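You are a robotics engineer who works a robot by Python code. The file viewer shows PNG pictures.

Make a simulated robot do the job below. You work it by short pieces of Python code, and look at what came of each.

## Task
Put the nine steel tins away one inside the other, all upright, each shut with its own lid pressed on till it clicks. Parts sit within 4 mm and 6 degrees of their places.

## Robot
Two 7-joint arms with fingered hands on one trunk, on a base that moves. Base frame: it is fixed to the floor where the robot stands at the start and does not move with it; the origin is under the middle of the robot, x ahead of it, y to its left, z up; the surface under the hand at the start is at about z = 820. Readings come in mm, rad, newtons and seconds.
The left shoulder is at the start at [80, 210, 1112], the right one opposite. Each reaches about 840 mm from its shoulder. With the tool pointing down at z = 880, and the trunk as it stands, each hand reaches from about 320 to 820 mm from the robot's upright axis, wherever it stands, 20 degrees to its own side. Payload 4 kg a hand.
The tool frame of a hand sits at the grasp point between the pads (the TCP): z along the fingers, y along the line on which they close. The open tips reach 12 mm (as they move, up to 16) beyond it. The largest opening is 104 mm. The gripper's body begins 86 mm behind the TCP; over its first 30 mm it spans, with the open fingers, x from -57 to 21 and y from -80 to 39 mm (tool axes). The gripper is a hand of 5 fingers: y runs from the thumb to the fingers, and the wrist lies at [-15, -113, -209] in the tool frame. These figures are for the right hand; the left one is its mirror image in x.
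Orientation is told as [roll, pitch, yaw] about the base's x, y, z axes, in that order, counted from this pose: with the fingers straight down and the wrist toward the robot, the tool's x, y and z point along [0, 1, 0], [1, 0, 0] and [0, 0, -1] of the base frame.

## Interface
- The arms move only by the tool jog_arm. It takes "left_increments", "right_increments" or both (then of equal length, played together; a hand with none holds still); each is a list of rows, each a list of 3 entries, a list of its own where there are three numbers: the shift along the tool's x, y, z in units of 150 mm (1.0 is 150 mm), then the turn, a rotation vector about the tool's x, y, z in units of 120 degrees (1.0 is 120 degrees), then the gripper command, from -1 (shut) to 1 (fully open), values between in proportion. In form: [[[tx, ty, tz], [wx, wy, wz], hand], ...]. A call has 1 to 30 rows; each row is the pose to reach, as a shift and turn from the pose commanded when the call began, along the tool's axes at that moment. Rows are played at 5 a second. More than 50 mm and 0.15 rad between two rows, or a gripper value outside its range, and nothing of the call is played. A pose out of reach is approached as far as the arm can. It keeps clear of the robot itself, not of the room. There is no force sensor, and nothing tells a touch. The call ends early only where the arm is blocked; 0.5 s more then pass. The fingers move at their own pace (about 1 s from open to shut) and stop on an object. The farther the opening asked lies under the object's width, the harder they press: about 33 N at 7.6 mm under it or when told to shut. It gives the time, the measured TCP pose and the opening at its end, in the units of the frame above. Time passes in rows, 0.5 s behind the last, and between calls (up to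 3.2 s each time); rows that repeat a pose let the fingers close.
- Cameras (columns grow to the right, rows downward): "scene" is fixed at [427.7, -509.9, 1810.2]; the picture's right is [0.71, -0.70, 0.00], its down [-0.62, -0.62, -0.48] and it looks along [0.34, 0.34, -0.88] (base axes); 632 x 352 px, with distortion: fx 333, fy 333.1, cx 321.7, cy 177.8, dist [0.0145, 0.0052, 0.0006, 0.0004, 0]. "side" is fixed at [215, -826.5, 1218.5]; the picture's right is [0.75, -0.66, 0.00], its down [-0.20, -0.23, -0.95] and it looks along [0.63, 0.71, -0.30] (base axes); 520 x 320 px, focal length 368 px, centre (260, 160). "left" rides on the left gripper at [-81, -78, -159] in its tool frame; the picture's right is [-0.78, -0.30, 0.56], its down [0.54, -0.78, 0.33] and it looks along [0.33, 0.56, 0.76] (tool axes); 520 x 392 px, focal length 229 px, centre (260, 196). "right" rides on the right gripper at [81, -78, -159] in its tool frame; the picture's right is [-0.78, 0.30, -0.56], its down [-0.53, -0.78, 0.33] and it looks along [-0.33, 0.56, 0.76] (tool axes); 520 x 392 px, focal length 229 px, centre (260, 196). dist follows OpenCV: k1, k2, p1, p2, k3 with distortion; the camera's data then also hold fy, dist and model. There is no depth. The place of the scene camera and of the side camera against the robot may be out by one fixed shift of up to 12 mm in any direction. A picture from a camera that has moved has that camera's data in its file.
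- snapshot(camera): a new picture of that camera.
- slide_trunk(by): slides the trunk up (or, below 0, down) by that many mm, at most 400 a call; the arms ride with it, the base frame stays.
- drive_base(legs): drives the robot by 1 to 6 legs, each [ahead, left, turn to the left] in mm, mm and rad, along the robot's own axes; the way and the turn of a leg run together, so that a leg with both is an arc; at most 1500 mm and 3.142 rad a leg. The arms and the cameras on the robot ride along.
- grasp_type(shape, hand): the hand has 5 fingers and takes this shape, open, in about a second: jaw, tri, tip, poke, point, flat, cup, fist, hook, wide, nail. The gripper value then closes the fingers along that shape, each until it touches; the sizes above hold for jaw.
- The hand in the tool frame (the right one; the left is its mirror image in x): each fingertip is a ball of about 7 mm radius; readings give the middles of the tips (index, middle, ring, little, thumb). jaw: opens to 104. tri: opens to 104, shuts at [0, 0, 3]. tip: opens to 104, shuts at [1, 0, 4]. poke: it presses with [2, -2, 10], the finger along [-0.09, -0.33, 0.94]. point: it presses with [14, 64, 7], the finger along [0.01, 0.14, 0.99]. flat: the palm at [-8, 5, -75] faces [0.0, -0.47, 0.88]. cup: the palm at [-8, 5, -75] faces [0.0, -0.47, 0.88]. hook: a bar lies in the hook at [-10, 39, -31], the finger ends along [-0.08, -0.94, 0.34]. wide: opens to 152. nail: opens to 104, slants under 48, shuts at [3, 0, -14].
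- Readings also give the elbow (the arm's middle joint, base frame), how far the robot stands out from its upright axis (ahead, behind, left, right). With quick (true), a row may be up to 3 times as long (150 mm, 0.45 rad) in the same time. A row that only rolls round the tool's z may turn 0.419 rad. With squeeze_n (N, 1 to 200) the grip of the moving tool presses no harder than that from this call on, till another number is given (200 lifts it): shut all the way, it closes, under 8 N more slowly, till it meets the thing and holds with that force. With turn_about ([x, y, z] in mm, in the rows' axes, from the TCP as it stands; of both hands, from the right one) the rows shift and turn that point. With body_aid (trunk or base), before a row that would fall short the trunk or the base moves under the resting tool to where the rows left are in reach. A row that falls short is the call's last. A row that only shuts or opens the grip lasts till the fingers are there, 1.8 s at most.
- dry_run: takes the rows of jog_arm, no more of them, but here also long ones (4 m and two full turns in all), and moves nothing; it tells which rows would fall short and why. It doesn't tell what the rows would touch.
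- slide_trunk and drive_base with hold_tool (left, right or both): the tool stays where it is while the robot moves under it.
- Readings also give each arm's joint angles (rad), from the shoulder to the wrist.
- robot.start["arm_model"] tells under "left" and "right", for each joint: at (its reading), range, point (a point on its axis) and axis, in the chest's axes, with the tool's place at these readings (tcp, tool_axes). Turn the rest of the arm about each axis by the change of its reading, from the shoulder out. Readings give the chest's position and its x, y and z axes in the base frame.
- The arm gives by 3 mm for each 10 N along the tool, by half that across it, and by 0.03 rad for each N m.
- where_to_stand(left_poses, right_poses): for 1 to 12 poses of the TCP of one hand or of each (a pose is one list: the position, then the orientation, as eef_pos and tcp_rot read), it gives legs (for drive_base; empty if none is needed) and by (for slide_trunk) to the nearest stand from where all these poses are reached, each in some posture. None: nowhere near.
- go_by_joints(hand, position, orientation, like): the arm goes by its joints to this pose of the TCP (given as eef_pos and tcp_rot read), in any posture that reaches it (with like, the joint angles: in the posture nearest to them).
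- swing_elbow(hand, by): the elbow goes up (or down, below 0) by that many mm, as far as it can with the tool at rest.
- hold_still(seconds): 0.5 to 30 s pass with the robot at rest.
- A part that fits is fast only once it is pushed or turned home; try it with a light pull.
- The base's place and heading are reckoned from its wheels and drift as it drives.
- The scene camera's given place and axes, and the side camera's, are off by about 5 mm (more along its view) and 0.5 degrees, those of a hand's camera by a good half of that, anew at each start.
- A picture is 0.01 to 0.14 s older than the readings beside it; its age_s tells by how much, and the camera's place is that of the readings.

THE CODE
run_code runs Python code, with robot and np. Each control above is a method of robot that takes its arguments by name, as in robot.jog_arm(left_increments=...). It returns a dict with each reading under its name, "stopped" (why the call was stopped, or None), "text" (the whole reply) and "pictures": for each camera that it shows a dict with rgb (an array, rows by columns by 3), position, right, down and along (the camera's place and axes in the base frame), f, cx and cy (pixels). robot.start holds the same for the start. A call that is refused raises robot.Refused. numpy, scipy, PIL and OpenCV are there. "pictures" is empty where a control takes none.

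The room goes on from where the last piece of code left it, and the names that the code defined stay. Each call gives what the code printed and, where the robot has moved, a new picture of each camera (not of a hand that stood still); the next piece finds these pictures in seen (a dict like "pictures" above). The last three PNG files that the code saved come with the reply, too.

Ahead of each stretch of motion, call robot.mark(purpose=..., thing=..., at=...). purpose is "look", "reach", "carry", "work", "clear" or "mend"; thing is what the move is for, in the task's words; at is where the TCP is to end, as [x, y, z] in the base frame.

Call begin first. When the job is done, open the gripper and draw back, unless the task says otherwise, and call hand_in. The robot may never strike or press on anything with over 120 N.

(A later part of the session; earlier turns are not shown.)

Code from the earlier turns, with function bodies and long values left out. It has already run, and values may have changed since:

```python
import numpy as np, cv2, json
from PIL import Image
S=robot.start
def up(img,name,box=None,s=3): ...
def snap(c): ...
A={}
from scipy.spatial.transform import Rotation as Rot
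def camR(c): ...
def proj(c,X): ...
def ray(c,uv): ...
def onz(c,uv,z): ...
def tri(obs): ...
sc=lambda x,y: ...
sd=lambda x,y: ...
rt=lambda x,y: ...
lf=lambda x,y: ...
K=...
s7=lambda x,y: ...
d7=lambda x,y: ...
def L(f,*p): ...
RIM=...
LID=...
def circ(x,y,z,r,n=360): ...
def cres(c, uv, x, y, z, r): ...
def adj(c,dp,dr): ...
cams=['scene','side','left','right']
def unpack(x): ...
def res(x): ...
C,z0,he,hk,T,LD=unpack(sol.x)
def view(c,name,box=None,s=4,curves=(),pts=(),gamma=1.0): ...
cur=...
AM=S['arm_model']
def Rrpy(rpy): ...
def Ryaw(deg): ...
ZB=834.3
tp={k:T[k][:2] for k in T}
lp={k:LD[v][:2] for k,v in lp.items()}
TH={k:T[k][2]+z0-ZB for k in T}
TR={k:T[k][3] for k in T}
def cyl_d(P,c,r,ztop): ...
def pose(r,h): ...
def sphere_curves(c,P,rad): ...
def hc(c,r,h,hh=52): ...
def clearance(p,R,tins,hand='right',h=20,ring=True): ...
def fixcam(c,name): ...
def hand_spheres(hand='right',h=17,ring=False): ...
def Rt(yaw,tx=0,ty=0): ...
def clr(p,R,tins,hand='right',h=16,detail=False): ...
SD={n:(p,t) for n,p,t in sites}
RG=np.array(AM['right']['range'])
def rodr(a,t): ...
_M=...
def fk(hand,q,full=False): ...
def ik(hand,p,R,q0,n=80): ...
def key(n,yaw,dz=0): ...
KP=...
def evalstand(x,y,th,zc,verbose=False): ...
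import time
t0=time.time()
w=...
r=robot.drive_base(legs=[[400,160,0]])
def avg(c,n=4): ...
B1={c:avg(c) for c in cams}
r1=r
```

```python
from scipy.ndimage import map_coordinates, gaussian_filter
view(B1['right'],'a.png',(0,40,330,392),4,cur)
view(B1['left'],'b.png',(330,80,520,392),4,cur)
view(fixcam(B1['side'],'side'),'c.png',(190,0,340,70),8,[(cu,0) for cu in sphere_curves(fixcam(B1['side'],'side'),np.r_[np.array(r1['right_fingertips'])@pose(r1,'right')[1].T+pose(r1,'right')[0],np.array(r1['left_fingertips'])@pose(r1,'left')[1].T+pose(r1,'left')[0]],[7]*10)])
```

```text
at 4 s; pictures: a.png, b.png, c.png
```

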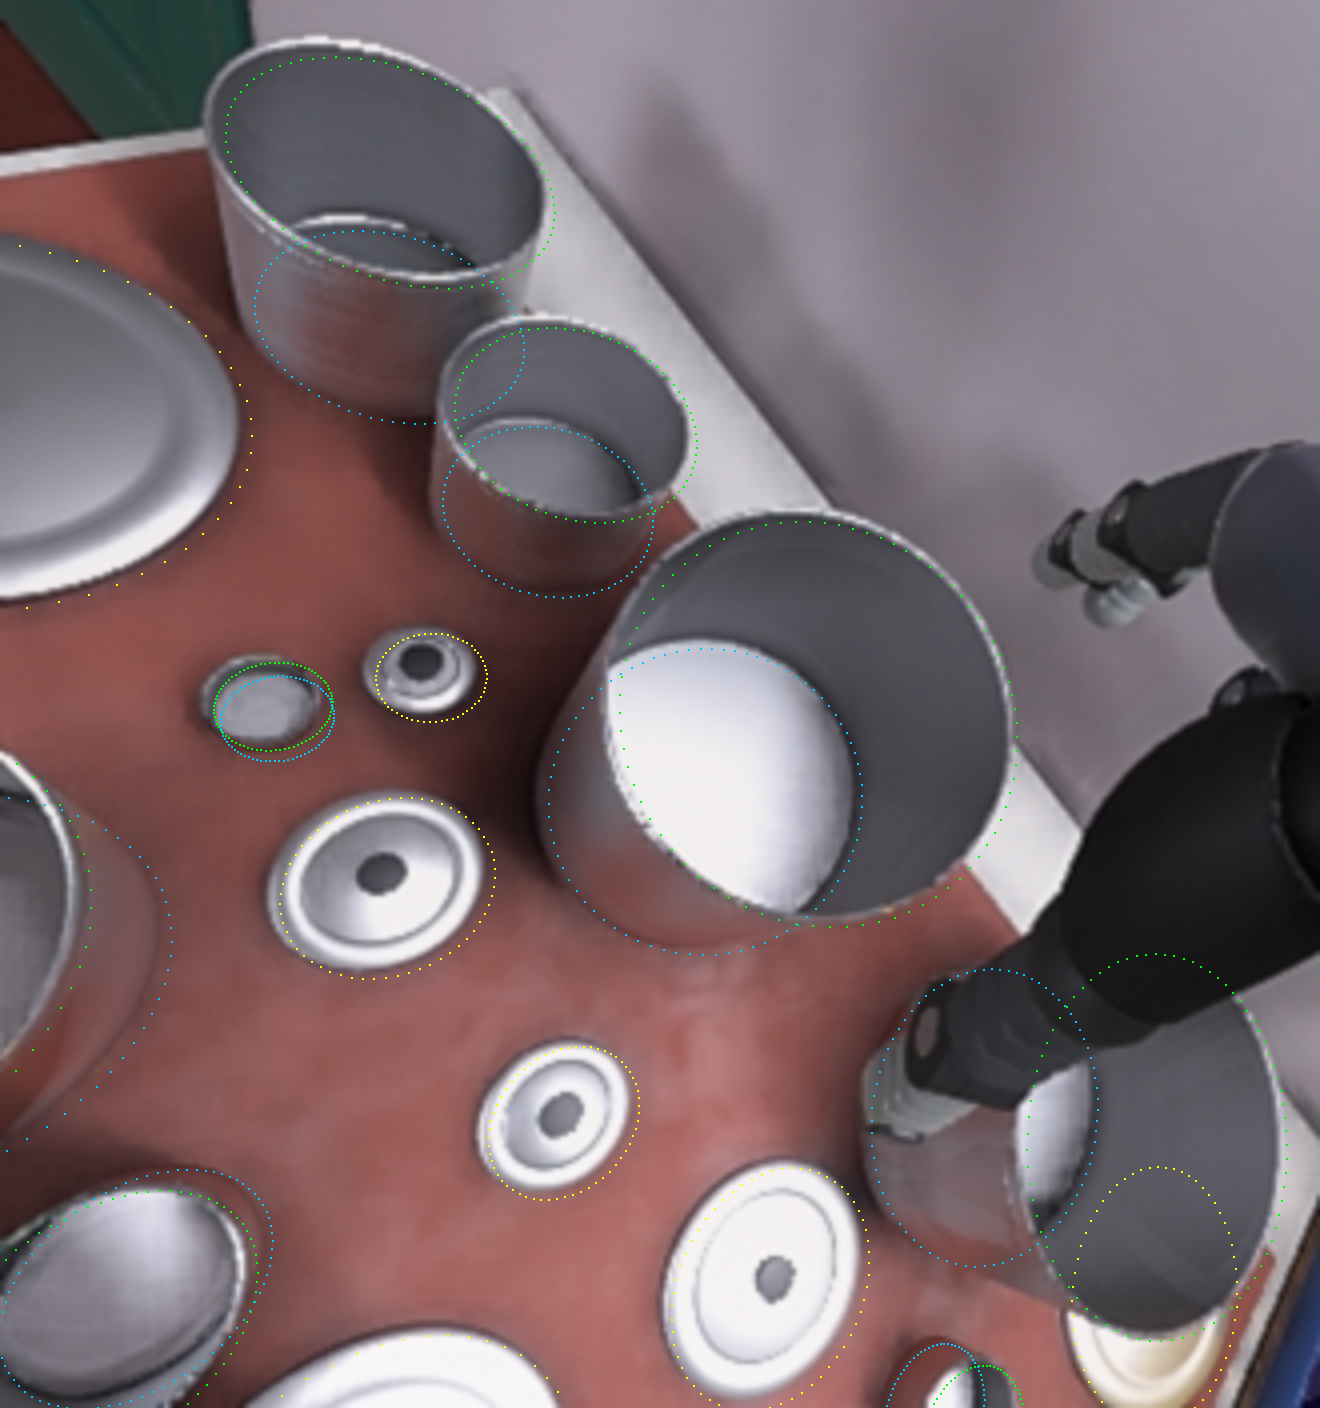

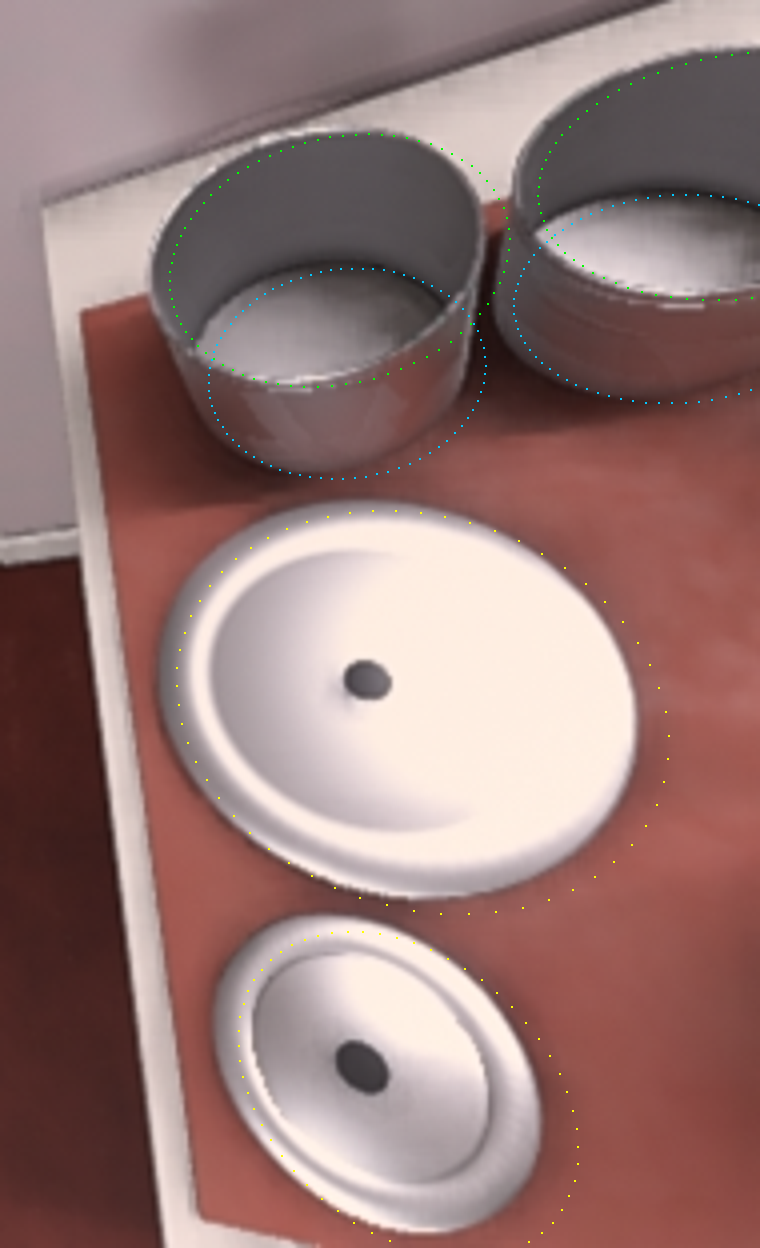

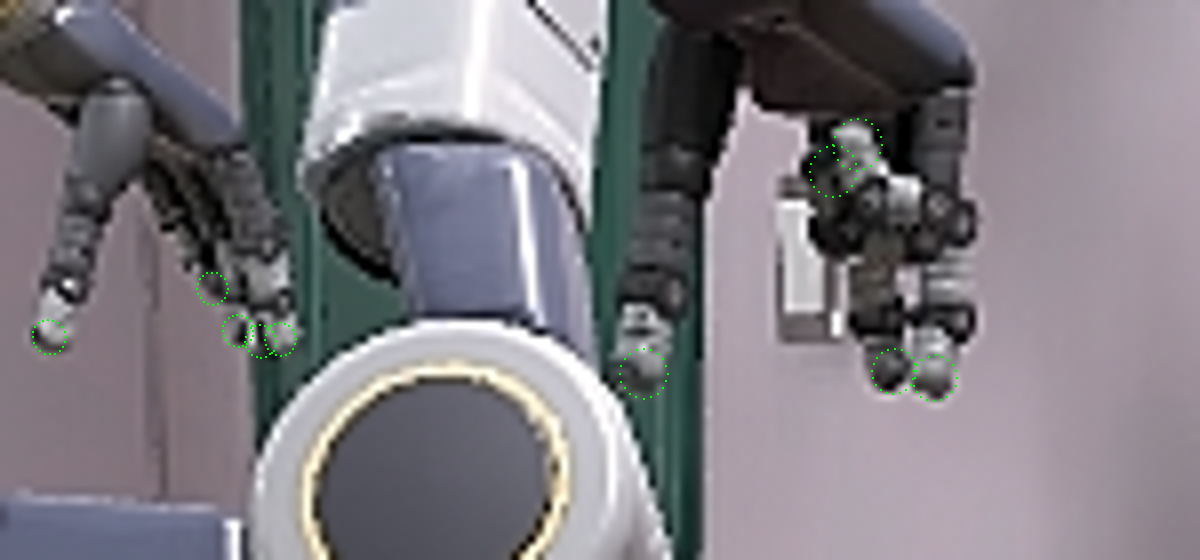

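```python
LMAP={'L1':'L1','L2':'L2','L3':'L3','L4':'L4','L5':'La','L6':'Le','L7':'Lc','L8':'Ld','L9':'Lb'}
PAR={}; SIG={}
for c in cams:
    s=1 if c in('scene','side') else .6
    PAR['m_'+c]=np.zeros(6); SIG['m_'+c]=np.array([4,4,5,.007,.007,.007])*s
PAR['shift']=np.zeros(3); SIG['shift']=np.full(3,6.)
PAR['drift']=np.zeros(3); SIG['drift']=np.array([8,8,.015])
PAR['g']=np.array([ZB,9.5,23,9.4])  # board z, lid edge height, knob top height, knob radius
for i in range(1,10):
    PAR[f'T{i}']=np.r_[tp[f'T{i}'],ZB+TH[f'T{i}'],TR[f'T{i}']]; PAR[f'L{i}']=np.r_[lp[f'L{i}'],LD[LMAP[f'L{i}']][3]]
PAR['c1']=np.array([808.5,376.]);PAR['c2']=np.array([449,-455.]);PAR['c3']=np.array([873.6,-639.6]);PAR['c4']=np.array([1225,185.])
def camof(v,P=None):
    P=P or PAR; c=v['c']; m=P['m_'+v['cam']].copy()
    if v.get('id') in P: m=m+P[v['id']]
    R=camR(c); pos=c['position']+m[:3]@R; R=Rot.from_rotvec(m[3:]).as_matrix()@R
    if v['cam'] in('scene','side'): pos=pos+P['shift']
    if v['cam'] in('scene','side') or v.get('epoch',1)==0:
        d=P['drift']; Z=rodr(np.array([0,0,1.]),d[2]); o=np.array([850,-100,0.]); pos=Z@(pos-o)+o+[d[0],d[1],0]; R=R@Z.T
    d=dict(c); d['position']=pos; d['right'],d['down'],d['along']=R; return d
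def geom(kind,k,P):
    g=P['g']; t=P[k]
    if kind=='rim': return t[0],t[1],t[2],t[3]
    if kind=='lid': return t[0],t[1],g[0]+g[1],t[2]
    if kind=='knob': return t[0],t[1],g[0]+g[2],g[3]
    if kind=='kc': return t[0],t[1],g[0]+g[2]-(4 if True else 0)
    if kind=='corner': return t[0],t[1],g[0]
VIEWS={}
def addview(id,cam,c,epoch=1,r=None):
    VIEWS[id]=dict(id=id,cam=cam,c=c,epoch=epoch,obs={},r=r)
    if cam in('left','right'): PAR[id]=np.zeros(6); SIG[id]=np.array([.4,.4,.4,.0012,.0012,.0012])
    return VIEWS[id]
for c in cams:
    v=addview(c+'0',c,A[c],0,S)
    for l,o in LMAP.items():
        if c in K[o]: v['obs'][('kc',l)]=(K[o][c],.6)
        if c in LID[o]: v['obs'][('lid',l)]=(LID[o][c],.8)
    for t in RIM:
        if c in RIM[t]: v['obs'][('rim',t)]=(RIM[t][c],.7)
for n,o in {'c1':dict(scene=sc(70,220),side=sd(52,238),left=lf(110,1158)),'c2':dict(scene=sc(402,1194),right=rt(830,1302)),'c3':dict(scene=sc(1012,936),side=sd(1262,683))}.items():
    for c,uv in o.items(): VIEWS[c+'0']['obs'][('corner',n)]=(uv,.5)
v=addview('right1','right',B1['right'],1,r1); f=lambda x,y:np.array([x/4,40+y/4])
for l,uv in dict(L1=(421,662),L3=(381,873),L2=(561,1114),L4=(775,1279)).items(): v['obs'][('kc',l)]=(f(*uv),.6)
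v['obs'][('rim','T6')]=(L(f,(207,120),(320,40),(470,95),(547,205),(440,277),(290,225)),.7); v['obs'][('rim','T9')]=(L(f,(606,690),(790,511),(950,570),(1012,750),(830,918),(680,860)),.7)
v=addview('left1','left',B1['left'],1,r1); f=lambda x,y:np.array([330+x/4,80+y/4])
for l,uv in dict(L9=(367,679),L5=(362,1067)).items(): v['obs'][('kc',l)]=(f(*uv),.6)
v['obs'][('corner','c1')]=(f(199,1216),.5); v['obs'][('corner','c4')]=(f(81,313),.5)
v['obs'][('rim','T6')]=(L(f,(152,275),(330,130),(484,240),(290,388)),.7)
def vres(v,P):
    c=camof(v,P); r=[np.zeros(0)]
    for (kind,k),(uv,s) in v['obs'].items():
        if kind in('kc','corner'): r.append((proj(c,geom(kind,k,P))[0]-uv)/s)
        elif kind=='pt': r.append((proj(c,uv[0])-uv[1]).ravel()/s)
        else: r.append(cres(c,uv,*geom(kind,k,P))/s)
    return np.concatenate(r)
def solve(free=None,views=None,iters=6,verbose=True):
    views=[VIEWS[i] for i in (views or VIEWS)]; free=free or list(PAR)
    idx={}; n=0
    for k in free: idx[k]=np.arange(n,n+len(PAR[k])); n+=len(PAR[k])
    for it in range(iters):
        H=np.eye(n)*1e-6; b=np.zeros(n); tot=[]
        for k in free:
            if k in SIG: H[idx[k],idx[k]]+=1/SIG[k]**2; b[idx[k]]+=PAR[k]/SIG[k]**2
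        for v in views:
            camk=[k for k in ['m_'+v['cam'],v['id'],'shift','drift'] if k in idx]
            c0=camof(v); cs=[]
            for k in camk:
                for j in range(len(PAR[k])):
                    e=1e-5 if (j>=3 or (k=='drift' and j==2)) else 1e-2
                    P=dict(PAR); P[k]=PAR[k].copy(); P[k][j]+=e; cs.append((idx[k][j],e,camof(v,P)))
            for (kind,k),(uv,s) in v['obs'].items():
                if kind in('kc','corner'): F=lambda c,P:(proj(c,geom(kind,k,P))[0]-uv)/s
                elif kind=='pt': F=lambda c,P:(proj(c,uv[0])-uv[1]).ravel()/s
                else:
                    a,nrm=cfoot(c0,uv,*geom(kind,k,PAR))
                    def F(c,P):
                        x,y,z,rr=geom(kind,k,P); return ((proj(c,np.c_[x+rr*np.cos(a),y+rr*np.sin(a),np.full(len(a),z)])-uv)*nrm).sum(1)/s
                r0=F(c0,PAR); cols=[]; J=[]
                for i,e,cc in cs: cols.append(i); J.append((F(cc,PAR)-r0)/e)
                for kk in (k,'g'):
                    if kk in idx and kind!='pt':
                        for j in range(len(PAR[kk])):
                            P=dict(PAR); P[kk]=PAR[kk].copy(); P[kk][j]+=1e-2; cols.append(idx[kk][j]); J.append((F(c0,P)-r0)/1e-2)
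                if not cols: continue
                J=np.array(J).T; w=1/(1+(r0/1.5)**2) if it>0 else 1/np.sqrt(1+r0**2)
                w=w*min(1,12/len(r0)); H[np.ix_(cols,cols)]+=J.T@(J*w[:,None]); b[cols]+=J.T@(w*r0); tot.append(r0*s)
        d=-np.linalg.solve(H,b)
        for k in free: PAR[k]=PAR[k]+d[idx[k]]
    cov=np.linalg.inv(H); sd_={k:np.sqrt(np.diag(cov)[idx[k]]) for k in free}
    if verbose: print('median px',np.median(np.abs(np.concatenate(tot))).round(2))
    return sd_
def cfoot(c,uv,x,y,z,r):
    t_=np.linspace(0,2*np.pi,180,endpoint=False); f=lambda a:proj(c,np.c_[x+r*np.cos(a),y+r*np.sin(a),np.full(len(a),z)])
    pp=f(t_); a=t_[((uv[:,None]-pp[None])**2).sum(2).argmin(1)]
    for i in range(2):
        p=f(a); t=(f(a+1e-3)-p)/1e-3; a=a+np.clip(((uv-p)*t).sum(1)/(t*t).sum(1),-.05,.05)
    p=f(a); t=f(a+1e-3)-p; t/=np.linalg.norm(t,axis=1)[:,None]; return a,np.c_[t[:,1],-t[:,0]]
t0=time.time(); sd_=solve([k for k in PAR]); print(time.time()-t0)
for k in PAR: print(k,PAR[k].round(4 if k in SIG else 1),sd_[k].round(4 if k in SIG else 1))
```

```text
median px 0.22
2.343303918838501
m_scene [-0.203  0.087  0.218 -0.006  0.007 -0.001] [3.108 3.264 3.54  0.003 0.003 0.003]
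m_side [ 0.103  2.632  1.748  0.002  0.001 -0.002] [3.047 3.338 3.566 0.002 0.003 0.002]
m_left [-1.175  0.166 -2.896  0.003  0.002 -0.001] [2.057 1.926 2.181 0.003 0.003 0.003]
m_right [ 0.085 -0.035  2.013  0.    -0.004 -0.003] [1.92  1.905 2.111 0.003 0.003 0.002]
shift [ 0.226  0.594 -6.777] [3.607 4.152 3.436]
drift [ 2.478  3.418 -0.002] [2.657 1.67  0.003]
g [831.9  10.5  23.6   9.4] [   4.1    1.2    1.2 1000. ]
T1 [921.   34.4 858.6  19.9] [3.1 2.7 4.3 0.7]
L1 [966.6  -4.7  22.8] [2.4 2.2 0.8]
T2 [ 753.6 -401.1  877.4   28.8] [2.9 3.4 4.  0.6]
L2 [ 816.8 -164.8   30.9] [2.3 2.4 0.6]
T3 [726.1 -57.5 897.8  36.2] [2.3 2.2 3.6 0.4]
L3 [877.  -46.   39.5] [2.2 2.2 0.7]
T4 [ 703.1 -475.2  917.3   44.7] [3.1 3.8 3.6 0.5]
L4 [ 784.4 -290.8   48.3] [2.5 2.9 0.8]
T5 [1080.     1.5  934.6   52.4] [3.4 2.4 4.  0.8]
L5 [849.  286.2  55.8] [2.3 2.8 1. ]
T6 [1127.7  119.3  955.7   60.6] [2.9 2.3 3.5 0.6]
L6 [ 838.2 -526.8   64.5] [3.1 4.  0.8]
T7 [787.   64.3 975.9  68.8] [2.2 2.1 3.3 0.6]
L7 [ 663.4 -178.4   73.3] [2.5 2.6 0.7]
T8 [ 891.8 -382.4  994.1   76.9] [2.8 3.3 3.3 0.7]
L8 [ 592.6 -368.9   81.5] [3.  3.3 0.7]
T9 [ 981.8 -155.5 1014.3   85.5] [2.3 2.3 3.2 0.7]
L9 [978.6 196.   88.9] [2.5 2.5 1.1]
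c1 [814.5 382.9] [2.5 3.4]
c2 [ 451.4 -450.7] [3.7 4. ]
c3 [ 876.2 -636.9] [3.8 4.6]
c4 [1239.1  197.3] [3.8 3. ]
left0 [-0.066 -0.036  0.013 -0.     0.     0.   ] [0.393 0.391 0.394 0.001 0.001 0.001]
right0 [ 0.012  0.053 -0.022  0.    -0.     0.   ] [0.391 0.39  0.392 0.001 0.001 0.001]
right1 [-0.009 -0.054  0.058 -0.    -0.    -0.   ] [0.391 0.39  0.392 0.001 0.001 0.001]
left1 [ 0.033  0.041 -0.065  0.    -0.    -0.   ] [0.393 0.391 0.394 0.001 0.001 0.001]
at 4 s; pictures: none, as the robot has not moved
```

```python
def tipsW(r,h='right'):
    p,R=pose(r,h); return np.array(r[h+'_fingertips'])@R.T+p
def hidden(c,X,skip=(),tins=None,r=None,extra=()):
    o=c['position']; D=X-o; hid=np.zeros(len(X),bool); ts=np.linspace(0.02,.985,120)
    Q=o+D[:,None]*ts[None,:,None]
    for k in (tins if tins is not None else PRESENT):
        if k in skip or k[0]!='T': continue
        t=PAR[k]; hid|=((np.linalg.norm(Q[...,:2]-t[:2],axis=2)<t[3]+4)&(Q[...,2]<t[2]+3)).any(1)
    sph=list(extra)
    if r is not None:
        for h in ('right','left'):
            p,R=pose(r,h); s=hand_spheres(h,r[h+'_width']/2)
            for q,rad in zip(s[:,:3]@R.T+p,s[:,3]):
                if np.linalg.norm(q-o)>rad+12: sph.append((q,rad+4))
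    Dn=D/np.linalg.norm(D,axis=1)[:,None]
    for q,rad in sph:
        t=Dn@(q-o); hid|=(np.linalg.norm((q-o)-Dn*t[:,None],axis=1)<rad)&(t>0)&(t<np.linalg.norm(D,axis=1)+rad)
    return hid
def edges(c,X,hid=None,w=2.5,mode='abs',thr=5,Xc=None):
    img=c['rgb'].astype(float); q=(X-c['position'])@camR(c)[2]
    if (q<20).any(): return np.zeros((0,2))
    p=proj(c,X); t=np.roll(p,-1,0)-np.roll(p,1,0); t/=np.linalg.norm(t,axis=1)[:,None]; n=np.c_[t[:,1],-t[:,0]]
    n*=np.sign((n*(p-p.mean(0))).sum(1))[:,None]
    ok=(p[:,0]>4)&(p[:,0]<img.shape[1]-4)&(p[:,1]>4)&(p[:,1]<img.shape[0]-4)
    if hid is not None: ok&=~hid
    s=np.arange(-w-.5,w+.51,.1); out=[]
    for i in np.where(ok)[0]:
        pr=0
        for o in (-1,0,1):
            Q=p[i]+s[:,None]*n[i]+o*t[i]*.8-.5
            pr=pr+np.stack([map_coordinates(img[...,ch],[Q[:,1],Q[:,0]],order=1,mode='nearest') for ch in range(3)],1)/3
        d=pr[10:]-pr[:-10]; ss=s[5:-5]
        g={'abs':np.linalg.norm(d,axis=1)/1.73,'up':d.mean(1),'down':-d.mean(1),'red':(d[:,0]-d[:,1:].mean(1))*2}[mode]
        j=(g*np.exp(-.5*(ss/w)**2)).argmax()
        if g[j]<thr or j<2 or j>len(g)-3: continue
        lo,hi=max(0,j-7),min(len(g),j+8); ww=np.maximum(g[lo:hi]-.6*g[j],0)
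        out.append(p[i]+n[i]*(ww@ss[lo:hi])/ww.sum())
    return np.array(out).reshape(-1,2)
PRESENT=[f'{a}{i}' for a in 'TL' for i in range(1,10)]
def extract(v,objs=None,w=2.5,extra=(),knob=True):
    c=camof(v)
    for k in (objs or v.get('present') or PRESENT):
        for kind in (['rim'] if k[0]=='T' else ['lid','knob'] if knob else ['lid']):
            g=geom(kind,k,PAR); dist=np.linalg.norm(np.array(g[:3])-c['position']); rp=g[3]*c['f']/dist
            if kind=='knob' and (rp<4 or v['cam'] in('scene','side')): continue
            X=circ(*g,int(np.clip(rp*3,24,90))); hid=hidden(c,X,skip=[k],tins=v.get('present'),r=v['r'],extra=extra)
            if kind=='knob':
                d=(c['position']-np.array(g[:3])); el=np.arctan2(d[2],np.hypot(*d[:2])); u=d[:2]/np.hypot(*d[:2])
                hid|=((X[:,:2]-g[:2])@u>g[3]*.25)&(el<np.radians(80))
            if kind=='lid':
                kc=np.array(geom('kc',k,PAR)); hid|=hidden(c,X,tins=[],extra=[(kc,12)])
            e=edges(c,X,hid,w,{'rim':'up','lid':'abs','knob':'up'}[kind] )
            if len(e)>=8: v['obs'][(kind,k)]=(e,.5)
            else: v['obs'].pop((kind,k),None)
            if kind=='knob' and len(e)>=8: v['obs'].pop(('kc',k),None)
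    v.setdefault('present',list(PRESENT))
def show(v,name,box=None,s=4,gamma=1,tips=True,more=()):
    c=camof(v); cur=list(more)
    for k in v.get('present',PRESENT):
        if k[0]=='T': cur.append(circ(*geom('rim',k,PAR),70))
        else: cur+=[(circ(*geom('lid',k,PAR),60),2),(circ(*geom('knob',k,PAR),16),1)]
    if tips and v['r']: cur+=[(q,1) for q in sphere_curves(c,tipsW(v['r'],'left' if v['cam']=='left' else 'right')[[0,1,4]],[7]*3)]
    im=view(c,None,box,s,cur,gamma=gamma); b=(max(0,int(box[0])),max(0,int(box[1]))) if box is not None else (0,0)
    for (kind,k),(uv,_) in v['obs'].items():
        if kind=='pt': continue
        for q in (np.atleast_2d(uv)-b)*s-.5: cv2.circle(im,(int(round(q[0])),int(round(q[1]))),1,(255,0,0),-1)
    Image.fromarray(im).save(name)
for it in range(2):
    for n in ('right0','left0','right1','left1'): extract(VIEWS[n],w=2.5 if it==0 else 1.8)
    sd_=solve(iters=3)
show(VIEWS['right1'],'a.png',(0,40,330,392),4,gamma=.8)
show(VIEWS['right1'],'b.png',(200,140,340,340),7,gamma=.5)
for k in PAR: print(k,PAR[k].round(4 if k in SIG else 1),sd_[k].round(4 if k in SIG else 1))
```

```text
median px 0.23
median px 0.22
m_scene [-0.261 -0.342 -0.464 -0.007  0.007 -0.001] [3.07  3.203 3.509 0.003 0.003 0.003]
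m_side [ 0.525  3.487  1.392  0.001  0.001 -0.001] [3.018 3.316 3.481 0.002 0.003 0.002]
m_left [ 0.101  1.014 -2.578  0.001  0.004 -0.   ] [1.97  1.825 2.111 0.002 0.002 0.002]
m_right [ 0.529 -1.502  1.036  0.001 -0.005 -0.003] [1.819 1.804 2.02  0.002 0.002 0.002]
shift [ 0.394 -0.48  -7.13 ] [3.511 4.06  3.35 ]
drift [ 2.167  3.038 -0.001] [2.459 1.482 0.002]
g [831.   10.6  23.6   8.9] [4.  1.1 1.2 0.1]
T1 [921.2  33.7 858.9  17.1] [2.1 1.9 3.8 0.3]
L1 [967.6  -4.9  21.9] [2.1 1.9 0.2]
T2 [ 753.9 -402.   876.5   27.2] [2.6 3.2 3.9 0.5]
L2 [ 817.5 -165.6   29.4] [2.1 2.2 0.3]
T3 [726.5 -58.6 897.   34.1] [2.1 1.9 3.5 0.3]
L3 [877.7 -46.4  38.5] [2.  1.9 0.3]
T4 [ 704.9 -476.5  916.    44.3] [2.6 3.5 3.4 0.4]
L4 [ 785.9 -291.1   46.7] [2.2 2.7 0.4]
T5 [1081.4    1.5  935.2   51.5] [2.5 2.  3.4 0.4]
L5 [849.7 286.8  55.6] [2.1 2.5 0.4]
T6 [1128.2  119.1  956.8   59.5] [2.7 2.1 3.3 0.4]
L6 [ 840.1 -528.7   64.3] [2.6 3.8 0.6]
T7 [787.5  64.5 975.5  67.8] [2.  1.9 3.1 0.4]
L7 [ 664.2 -178.9   72.4] [2.3 2.3 0.5]
T8 [ 892.2 -383.7  993.8   76.4] [2.3 3.1 3.1 0.6]
L8 [ 593.5 -370.7   80.7] [2.7 3.1 0.6]
T9 [ 983.6 -155.6 1014.    84.5] [2.2 2.1 3.  0.5]
L9 [978.8 196.4  89.3] [2.2 2.2 0.6]
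c1 [815.3 383.1] [2.3 3.1]
c2 [ 452.2 -452.6] [3.4 3.7]
c3 [ 878.  -638.4] [3.3 4.4]
c4 [1240.2  197.1] [3.7 2.7]
left0 [ 0.042 -0.117  0.184 -0.     0.001  0.001] [0.385 0.384 0.381 0.001 0.001 0.001]
right0 [-0.117  0.133 -0.069  0.001 -0.     0.   ] [0.384 0.383 0.376 0.001 0.001 0.001]
right1 [ 0.132 -0.174  0.087 -0.001 -0.    -0.001] [0.384 0.383 0.376 0.001 0.001 0.001]
left1 [-0.039  0.145 -0.23   0.    -0.    -0.001] [0.385 0.384 0.381 0.001 0.001 0.001]
at 4 s; pictures: a.png, b.png
```

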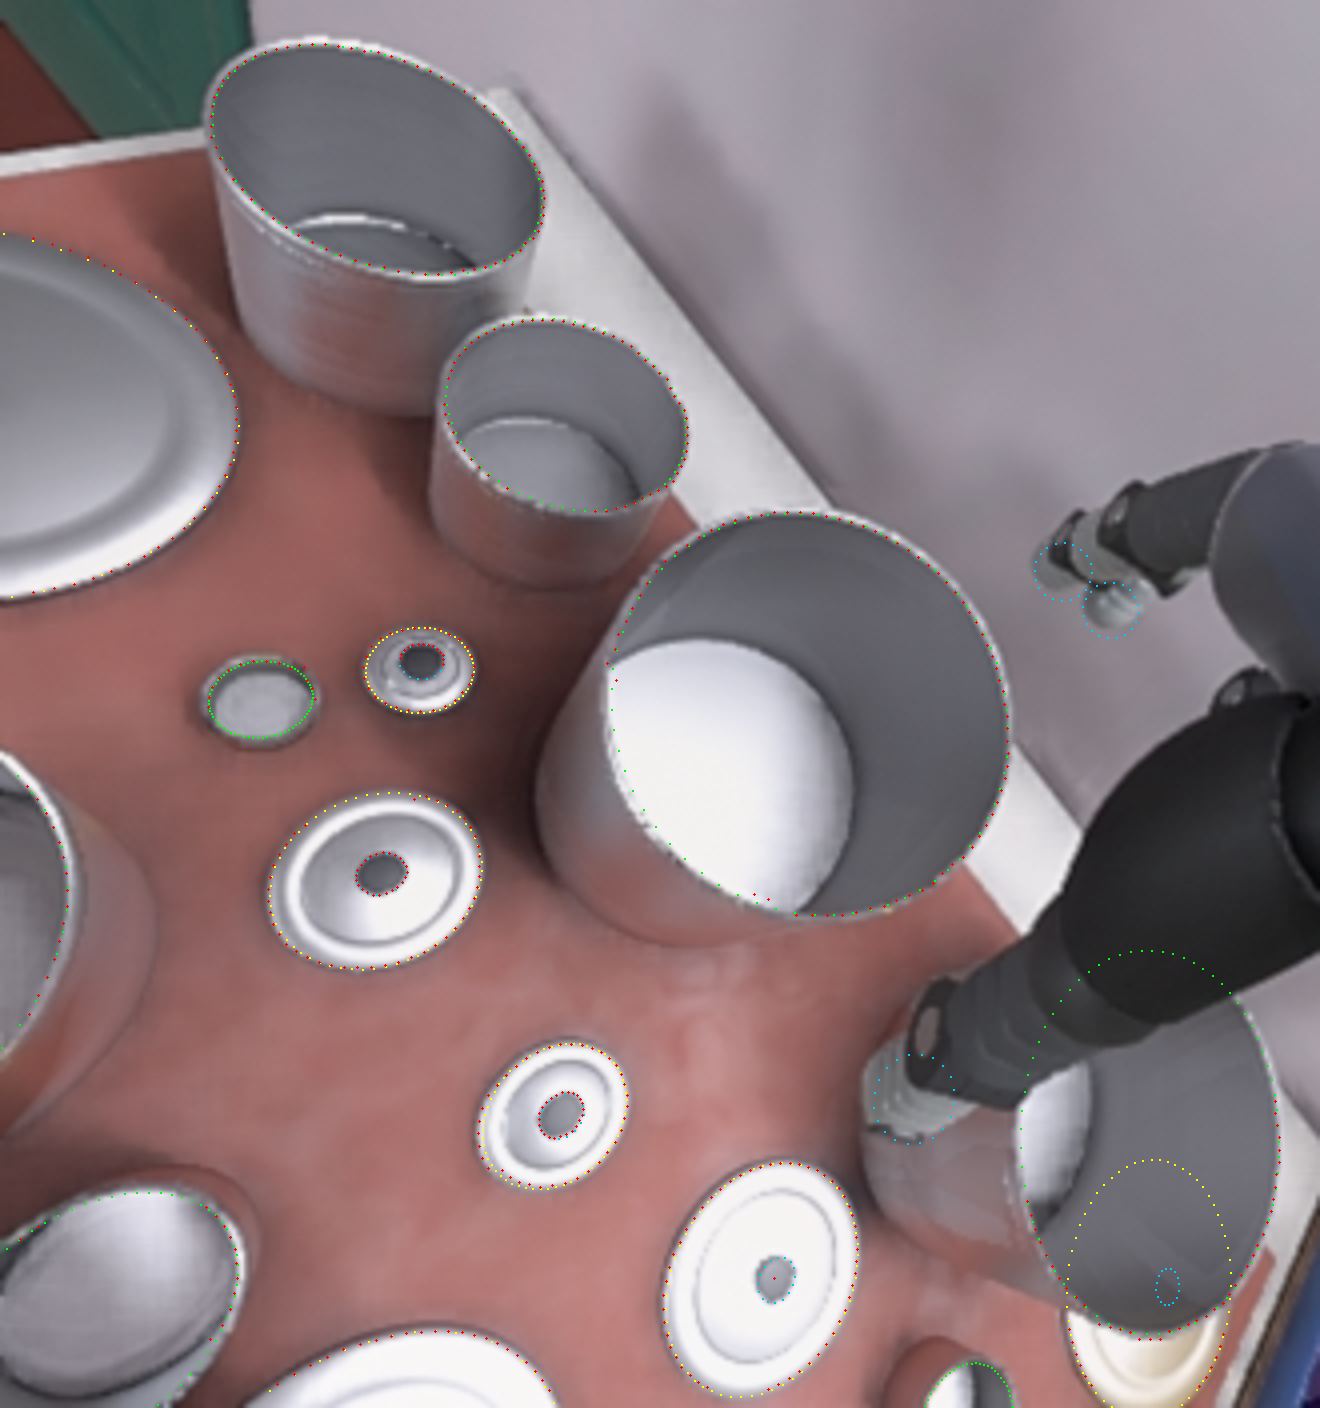

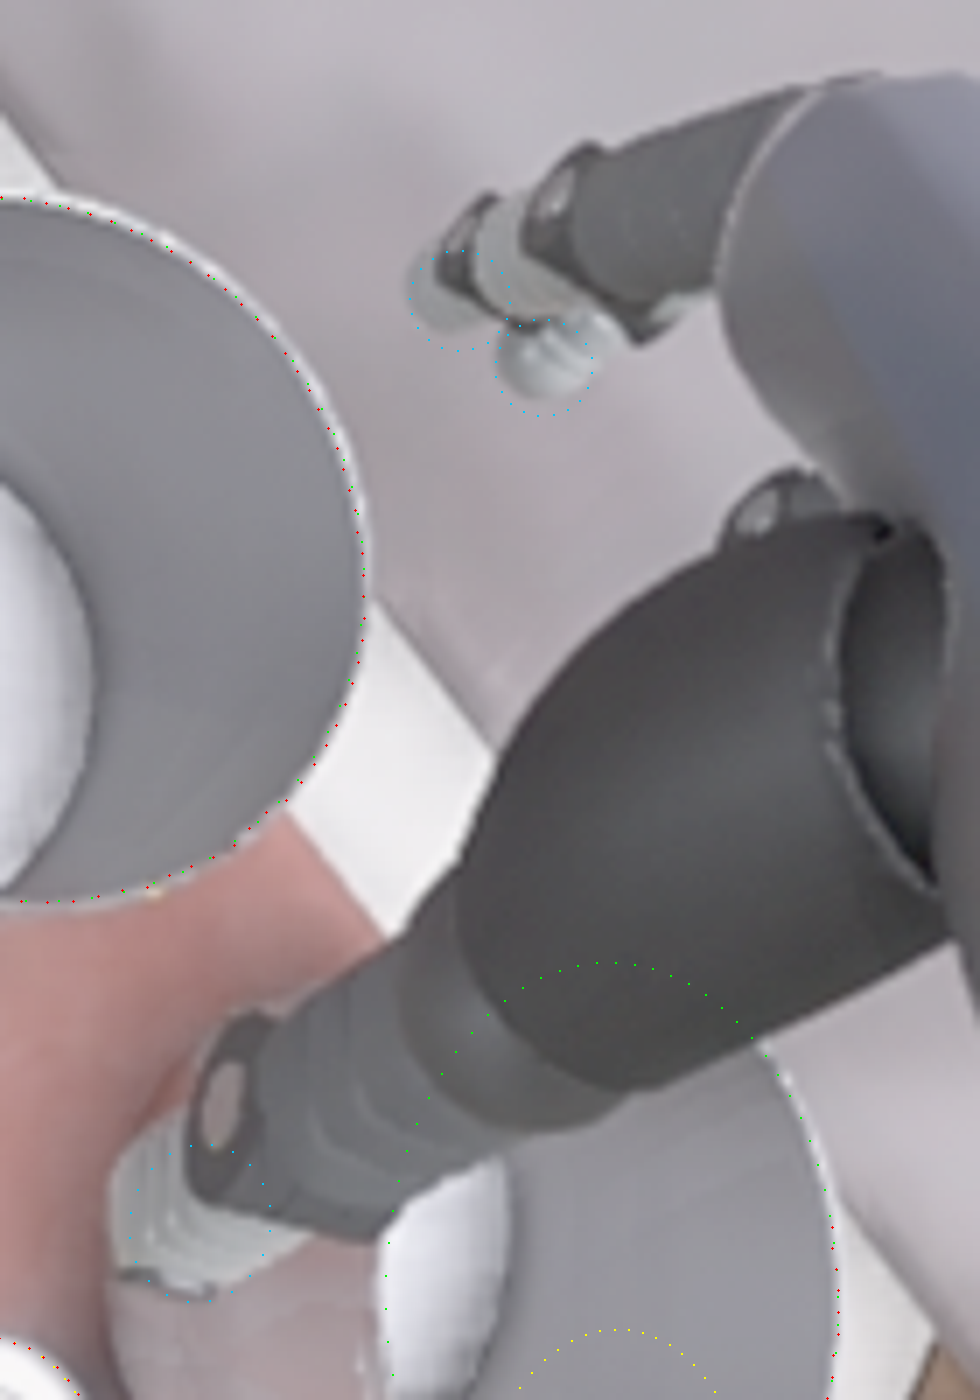

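```python
robot.mark(purpose='reach',thing='lid of the smallest tin',at=[968,-5,855])
r=robot.slide_trunk(by=190,hold_tool='right'); print(r['text']); LAST=r
def sync():
    for i in range(1,10):
        k=f'T{i}'; tp[k]=PAR[k][:2]; TR[k]=PAR[k][3]+1; TH[k]=PAR[k][2]-ZB; lp[f'L{i}']=PAR[f'L{i}'][:2]
sync()
def blend(W,rad):
    W=[np.array(w,float) for w in W]; out=[W[0]]
    for i in range(1,len(W)-1):
        a,b,c=W[i-1],W[i],W[i+1]; la=np.linalg.norm((b-a)[:3])+1e-9; lc=np.linalg.norm((c-b)[:3])+1e-9
        rr=rad[i-1] if hasattr(rad,'__len__') else rad
        p=b+(a-b)*min(rr/la,.5 if i>1 else .9); q=b+(c-b)*min(rr/lc,.5 if i<len(W)-2 else .9)
        out+=[(1-t)**2*p+2*t*(1-t)*b+t*t*q for t in np.linspace(0,1,12)]
    out.append(W[-1]); return np.array(out)
def plan(W,v=42,rad=60,acc=14,dec=9):
    # W rows: x,y,z,yaw,tx,ty,opening ; returns rows sampled at 5 Hz
    D=blend(W,rad); d=np.diff(D,axis=0)
    ds=np.maximum.reduce([np.linalg.norm(d[:,:3],axis=1),np.linalg.norm(d[:,3:6],axis=1)*5.6,np.full(len(d),1e-6)]); s=np.r_[0,np.cumsum(ds)]; Ls=s[-1]
    ss=np.linspace(0,Ls,400); vv=np.minimum.reduce([np.full(400,v),np.sqrt(2*acc*(ss+.02)),np.sqrt(2*dec*(Ls-ss+.02))])
    tt=np.r_[0,np.cumsum(np.diff(ss)/((vv[1:]+vv[:-1])/2))]; n=max(1,int(np.ceil(tt[-1])))
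    sk=np.interp(np.arange(1,n+1)/n*tt[-1],tt,ss)
    return np.stack([np.interp(sk,s,D[:,j]) for j in range(D.shape[1])],1)
def state(r=None,h='right'):
    p,R=pose(r or LAST,h); y=R[:,1]; yaw=np.degrees(np.arctan2(y[1]-R[0,0],y[0]+R[1,0])); e=Rot.from_matrix(Ryaw(yaw).T@R).as_rotvec()
    return np.r_[p,yaw,np.degrees(e[:2])]
CMD=dict(right=np.r_[state(),104.],left=np.r_[state(h='left'),104.])
def torows(rows,h='right'):
    c=CMD[h]; R=Rt(*c[3:6])
    return [[(R.T@(w[:3]-c[:3])/150).tolist(),(Rot.from_matrix(R.T@Rt(*w[3:6])).as_rotvec()/np.radians(120)).tolist(),float(np.clip(w[6]/52-1,-1,1))] for w in rows]
def check(rows,skip=(),load=None,h='right'):
    tins=[k for k in PRESENT if k[0]=='T' and k not in skip]; o=[]
    for w in rows:
        a=clr(w[:3],Rt(*w[3:6]),tins,h,max(w[6],13)/2,True); o.append(a[0] if a else (999,))
    i=int(np.argmin([a[0] for a in o])); s=f'{len(rows)} rows; hand clearance {o[i][:3]} at row {i}'
    if load:
        b=[(round(float(cyl_d(np.array([w[:3]-[0,0,load[1]]]),tp[k],TR[k]+1+load[0],ZB+TH[k])[0]),1),k,i) for i,w in enumerate(rows) for k in tins]
        if b: s+=f'; load {min(b)}'
    return s
def play(rows,h='right',**kw):
    global LAST
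    for i in range(0,len(rows),30):
        part=rows[i:i+30]; r=robot.jog_arm(**{h+'_increments':torows(part,h)},**kw); CMD[h]=np.array(part[-1],float); LAST=r
        if r['stopped']: print('STOPPED',r['stopped'],r['text']); break
    st=state(r,h); print('t',r['time_s'],'cmd',CMD[h].round(1),'\n  meas-cmd',(st-CMD[h][:6]).round(2),'w',r[h+'_width'],'elbow',r[h+'_elbow'],'chest z',r['chest position'][2])
    return r
def dry(rows,h='right'):
    for i in range(0,len(rows),30): print(robot.dry_run(**{h+'_increments':torows(rows[i:i+30],h)})['text'][:600])
x,y=PAR['L1'][:2]
rows=plan([CMD['right'],[x-5,y,1075,-15,0,-4,32],[x-3,y,925,-15,0,-4,32]],rad=70)
print(check(rows)); dry(rows)
```

```text
time_s: 7.2
left_eef_pos: [994.0, 311.1, 1397.1]
left_tcp_rot: [0.002, 0.002, -0.004]
left_width: 103.8
left_shape: jaw
left_fingertips: [[-6.3, 58.3, 3.3], [10.5, 59.4, 4.2], [27.9, 59.3, -0.4], [43.5, 56.9, -19.0], [0.1, -59.2, 1.9]]
left_joint angles: [-0.34, 1.752, 0.398, 1.038, -0.627, -2.014, -0.22]
left_elbow: [757.5, 259.3, 1337.4]
right_eef_pos: [902.8, -158.4, 1197.1]
right_tcp_rot: [0.002, 0.003, -0.007]
right_width: 102.2
right_shape: tri
right_fingertips: [[8.0, 58.1, 2.3], [-9.0, 58.8, 4.3], [-24.9, -6.7, -55.0], [-36.3, -8.8, -61.8], [-0.5, -59.6, 1.8]]
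right_joint angles: [0.983, 1.223, -0.787, 1.785, 0.972, -1.791, 0.372]
right_elbow: [618.8, -293.6, 1182.7]
trunk travel left (down, up): [-677.0, 163.0]
robot x, y, heading: [400.5, 156.8, -0.004]
stands out: [668.0, 270.0, 292.0, 524.0]
chest position: [403.5, 157.8, 1302.3]
chest axes: [[1.0, -0.0051, -0.0017], [0.0051, 1.0, 0.0007], [0.0017, -0.0007, 1.0]]
12 rows; hand clearance (np.float64(9.8), 'T9', (-43, 28, -48)) at row 9
every row is in reach
right fingertips at the last pose, as now bent (base frame): [[1020.0, -11.0, 922.0], [1017.0, -27.0, 922.0], [950.0, -22.0, 982.0], [945.0, -32.0, 990.0], [904.0, 12.0, 923.0]]
at 7 s; pictures: scene, left, side
```

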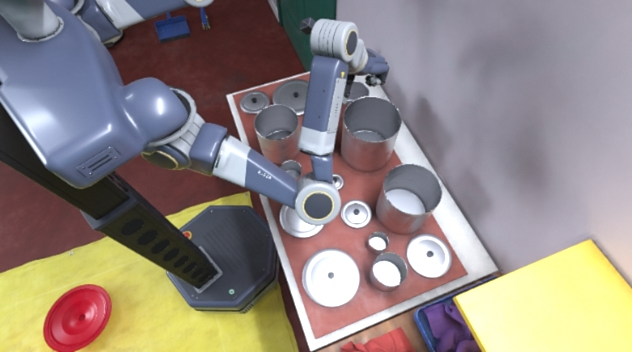

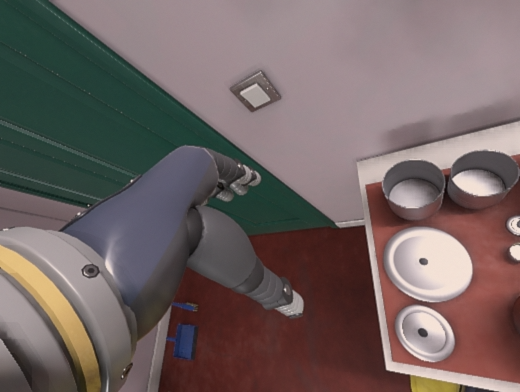

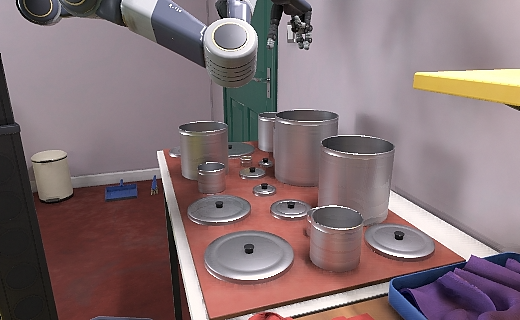

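```python
rows=plan([CMD['right'],[x-5,y+6,1075,-15,0,-4,32],[x-3,y+3,925,-15,0,-4,32]],rad=70)
print(check(rows)); r=play(rows); print(r['right_fingertips'])
NV=[1]
def look(objs=None,w=2.5,n=3,extra=(),h='right'):
    NV[0]+=1; v=addview(f'{h}{NV[0]}',h,avg(h,n),1,LAST); v['present']=list(PRESENT); return v
v=look(); show(v,'a.png',None,3,gamma=.8)
```

```text
13 rows; hand clearance (np.float64(12.8), 'T9', (-43, 28, -48)) at row 12
t 10.8 cmd [964.6  -1.9 925.  -15.    0.   -4.   32. ] 
  meas-cmd [-2.79  2.38  0.1   0.21 -0.11 -0.13] w 31.7 elbow [649.4, -190.8, 1093.3] chest z 1303.7
[[9.3, 23.7, 3.7], [-8.9, 22.5, 4.2], [-24.9, -6.7, -55.0], [-35.4, -8.7, -62.1], [0.1, -24.4, 3.0]]
at 11 s; pictures: scene, right, side, a.png
```

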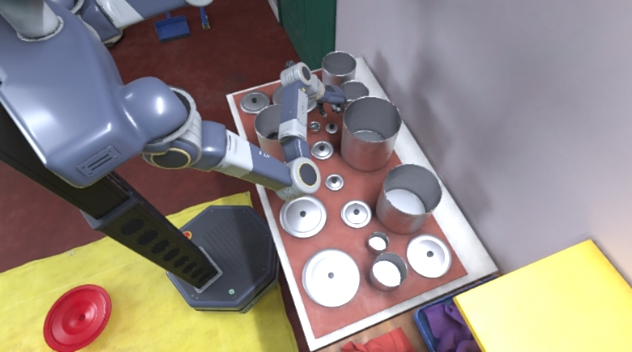

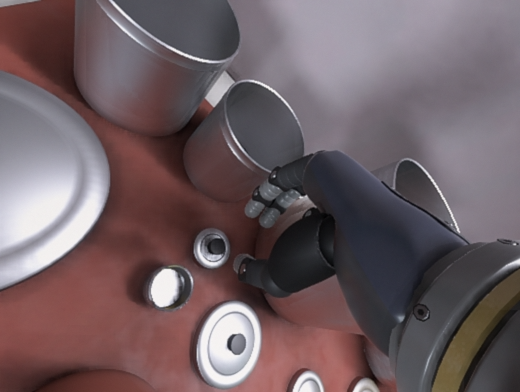

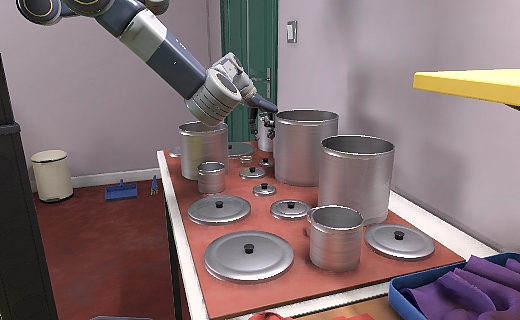

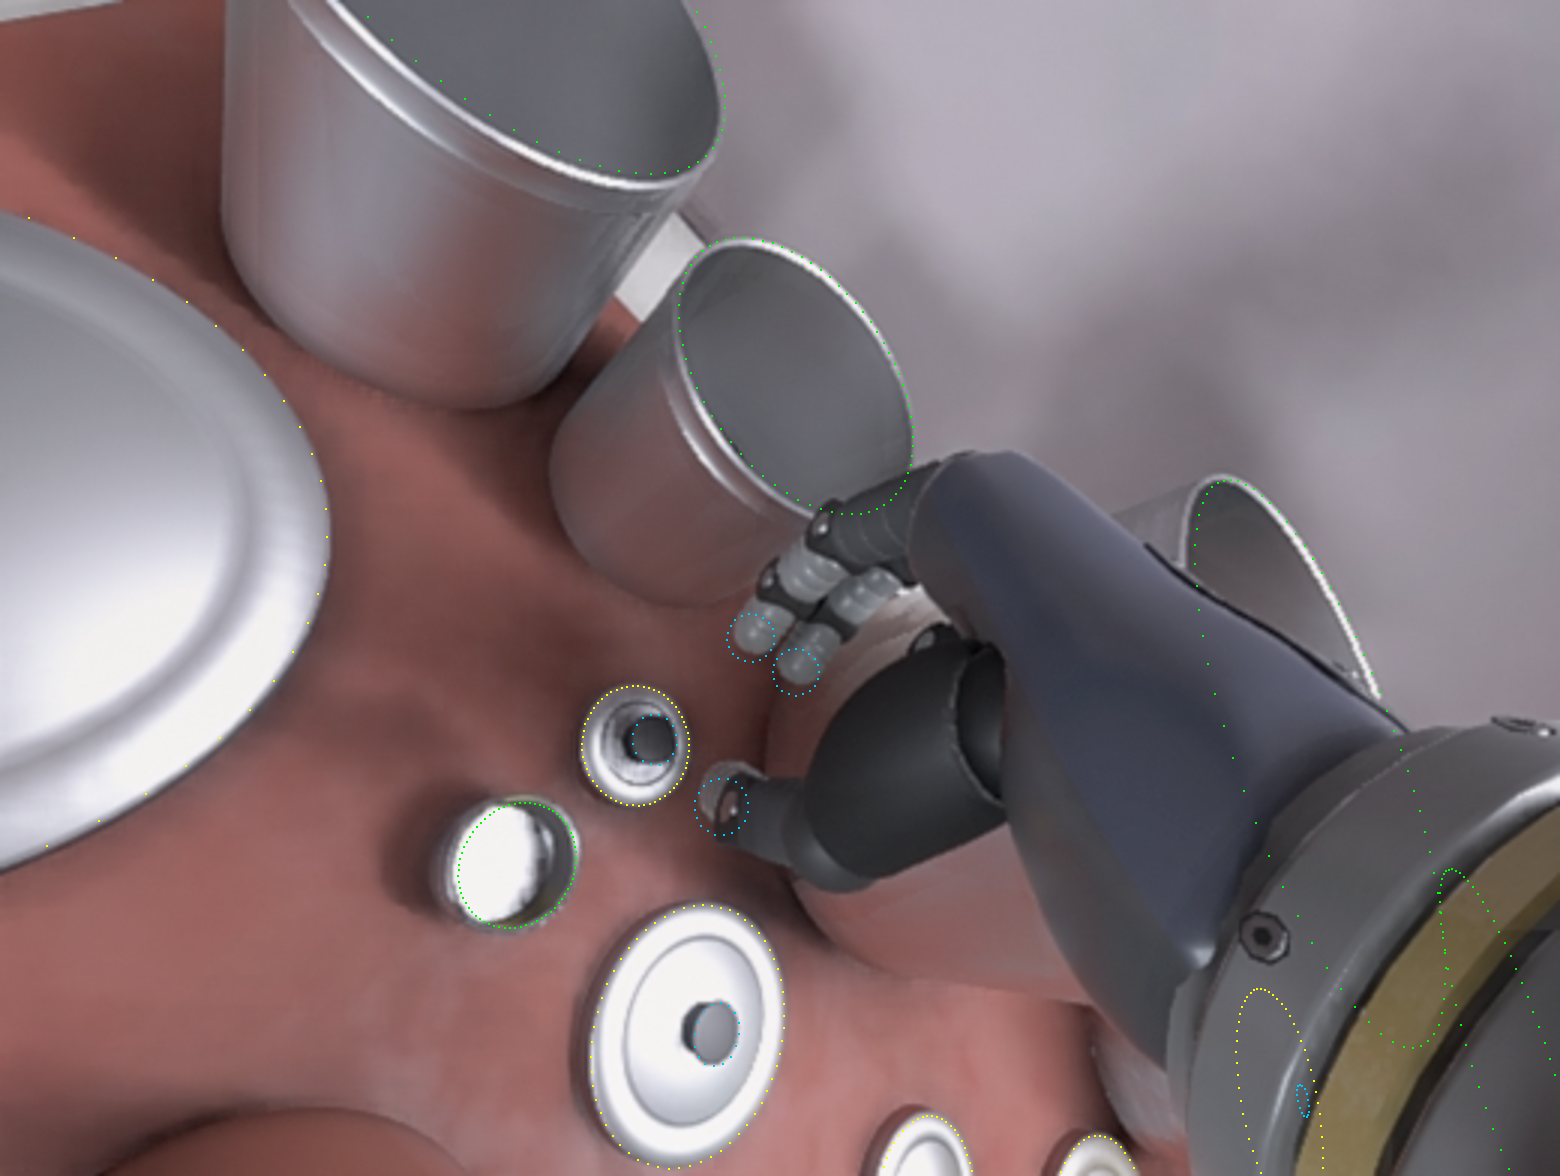

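```python
def pr(keys,sd_=None):
    for k in keys: print(k,PAR[k].round(4 if k in SIG else 1),'' if sd_ is None else sd_[k].round(4 if k in SIG else 1))
def refit(v,objs=None,extra=(),free=None,ws=(3,1.8)):
    for w in ws:
        extract(v,objs,w=w,extra=extra); sd_=solve(free,iters=3,verbose=False)
    sync(); print('view px',np.median(np.abs(vres(v,PAR)))*.5,{k[0]+k[1]:len(o[0]) for k,o in v['obs'].items()}); return sd_
extract(v,w=3); solve([v['id'],'m_right'],iters=3)
sd_=refit(v); pr(['m_right','drift','g','L1','T1','T5','T6','T9','L3',v['id']],sd_)
show(v,'a.png',(135,190,295,330),9,gamma=.7)
view(camof(v),'b.png',(135,190,295,330),9,gamma=.7)
```

```text
median px 0.24
view px 0.22142779322907774 {'rimT1': 30, 'rimT5': 67, 'rimT6': 41, 'rimT9': 32, 'lidL1': 55, 'knobL1': 14, 'lidL2': 19, 'lidL3': 87, 'knobL3': 14, 'lidL9': 38}
m_right [ 1.061 -0.046 -0.104  0.002 -0.006 -0.003] [1.714 1.618 1.784 0.002 0.001 0.002]
drift [-0.308  2.358 -0.002] [1.13  1.205 0.002]
g [828.6  10.6  24.1   9. ] [2.3 1.1 1.2 0.1]
L1 [966.5  -6.4  22.2] [1.7 1.6 0.1]
T1 [919.9  32.7 855.9  17.3] [1.7 1.6 2.  0.2]
T5 [1080.5   -0.6  933.1   51.7] [1.7 1.6 2.  0.2]
T6 [1128.7  118.7  953.5   59.9] [1.7 1.6 2.  0.2]
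T9 [ 982.9 -157.8 1011.9   85.1] [1.7 1.5 1.9 0.2]
L3 [875.9 -47.9  38.7] [1.7 1.6 0.1]
right2 [-0.037 -0.173 -0.296 -0.001  0.001 -0.   ] [0.388 0.361 0.371 0.001 0.001 0.001]
at 11 s; pictures: a.png, b.png
```

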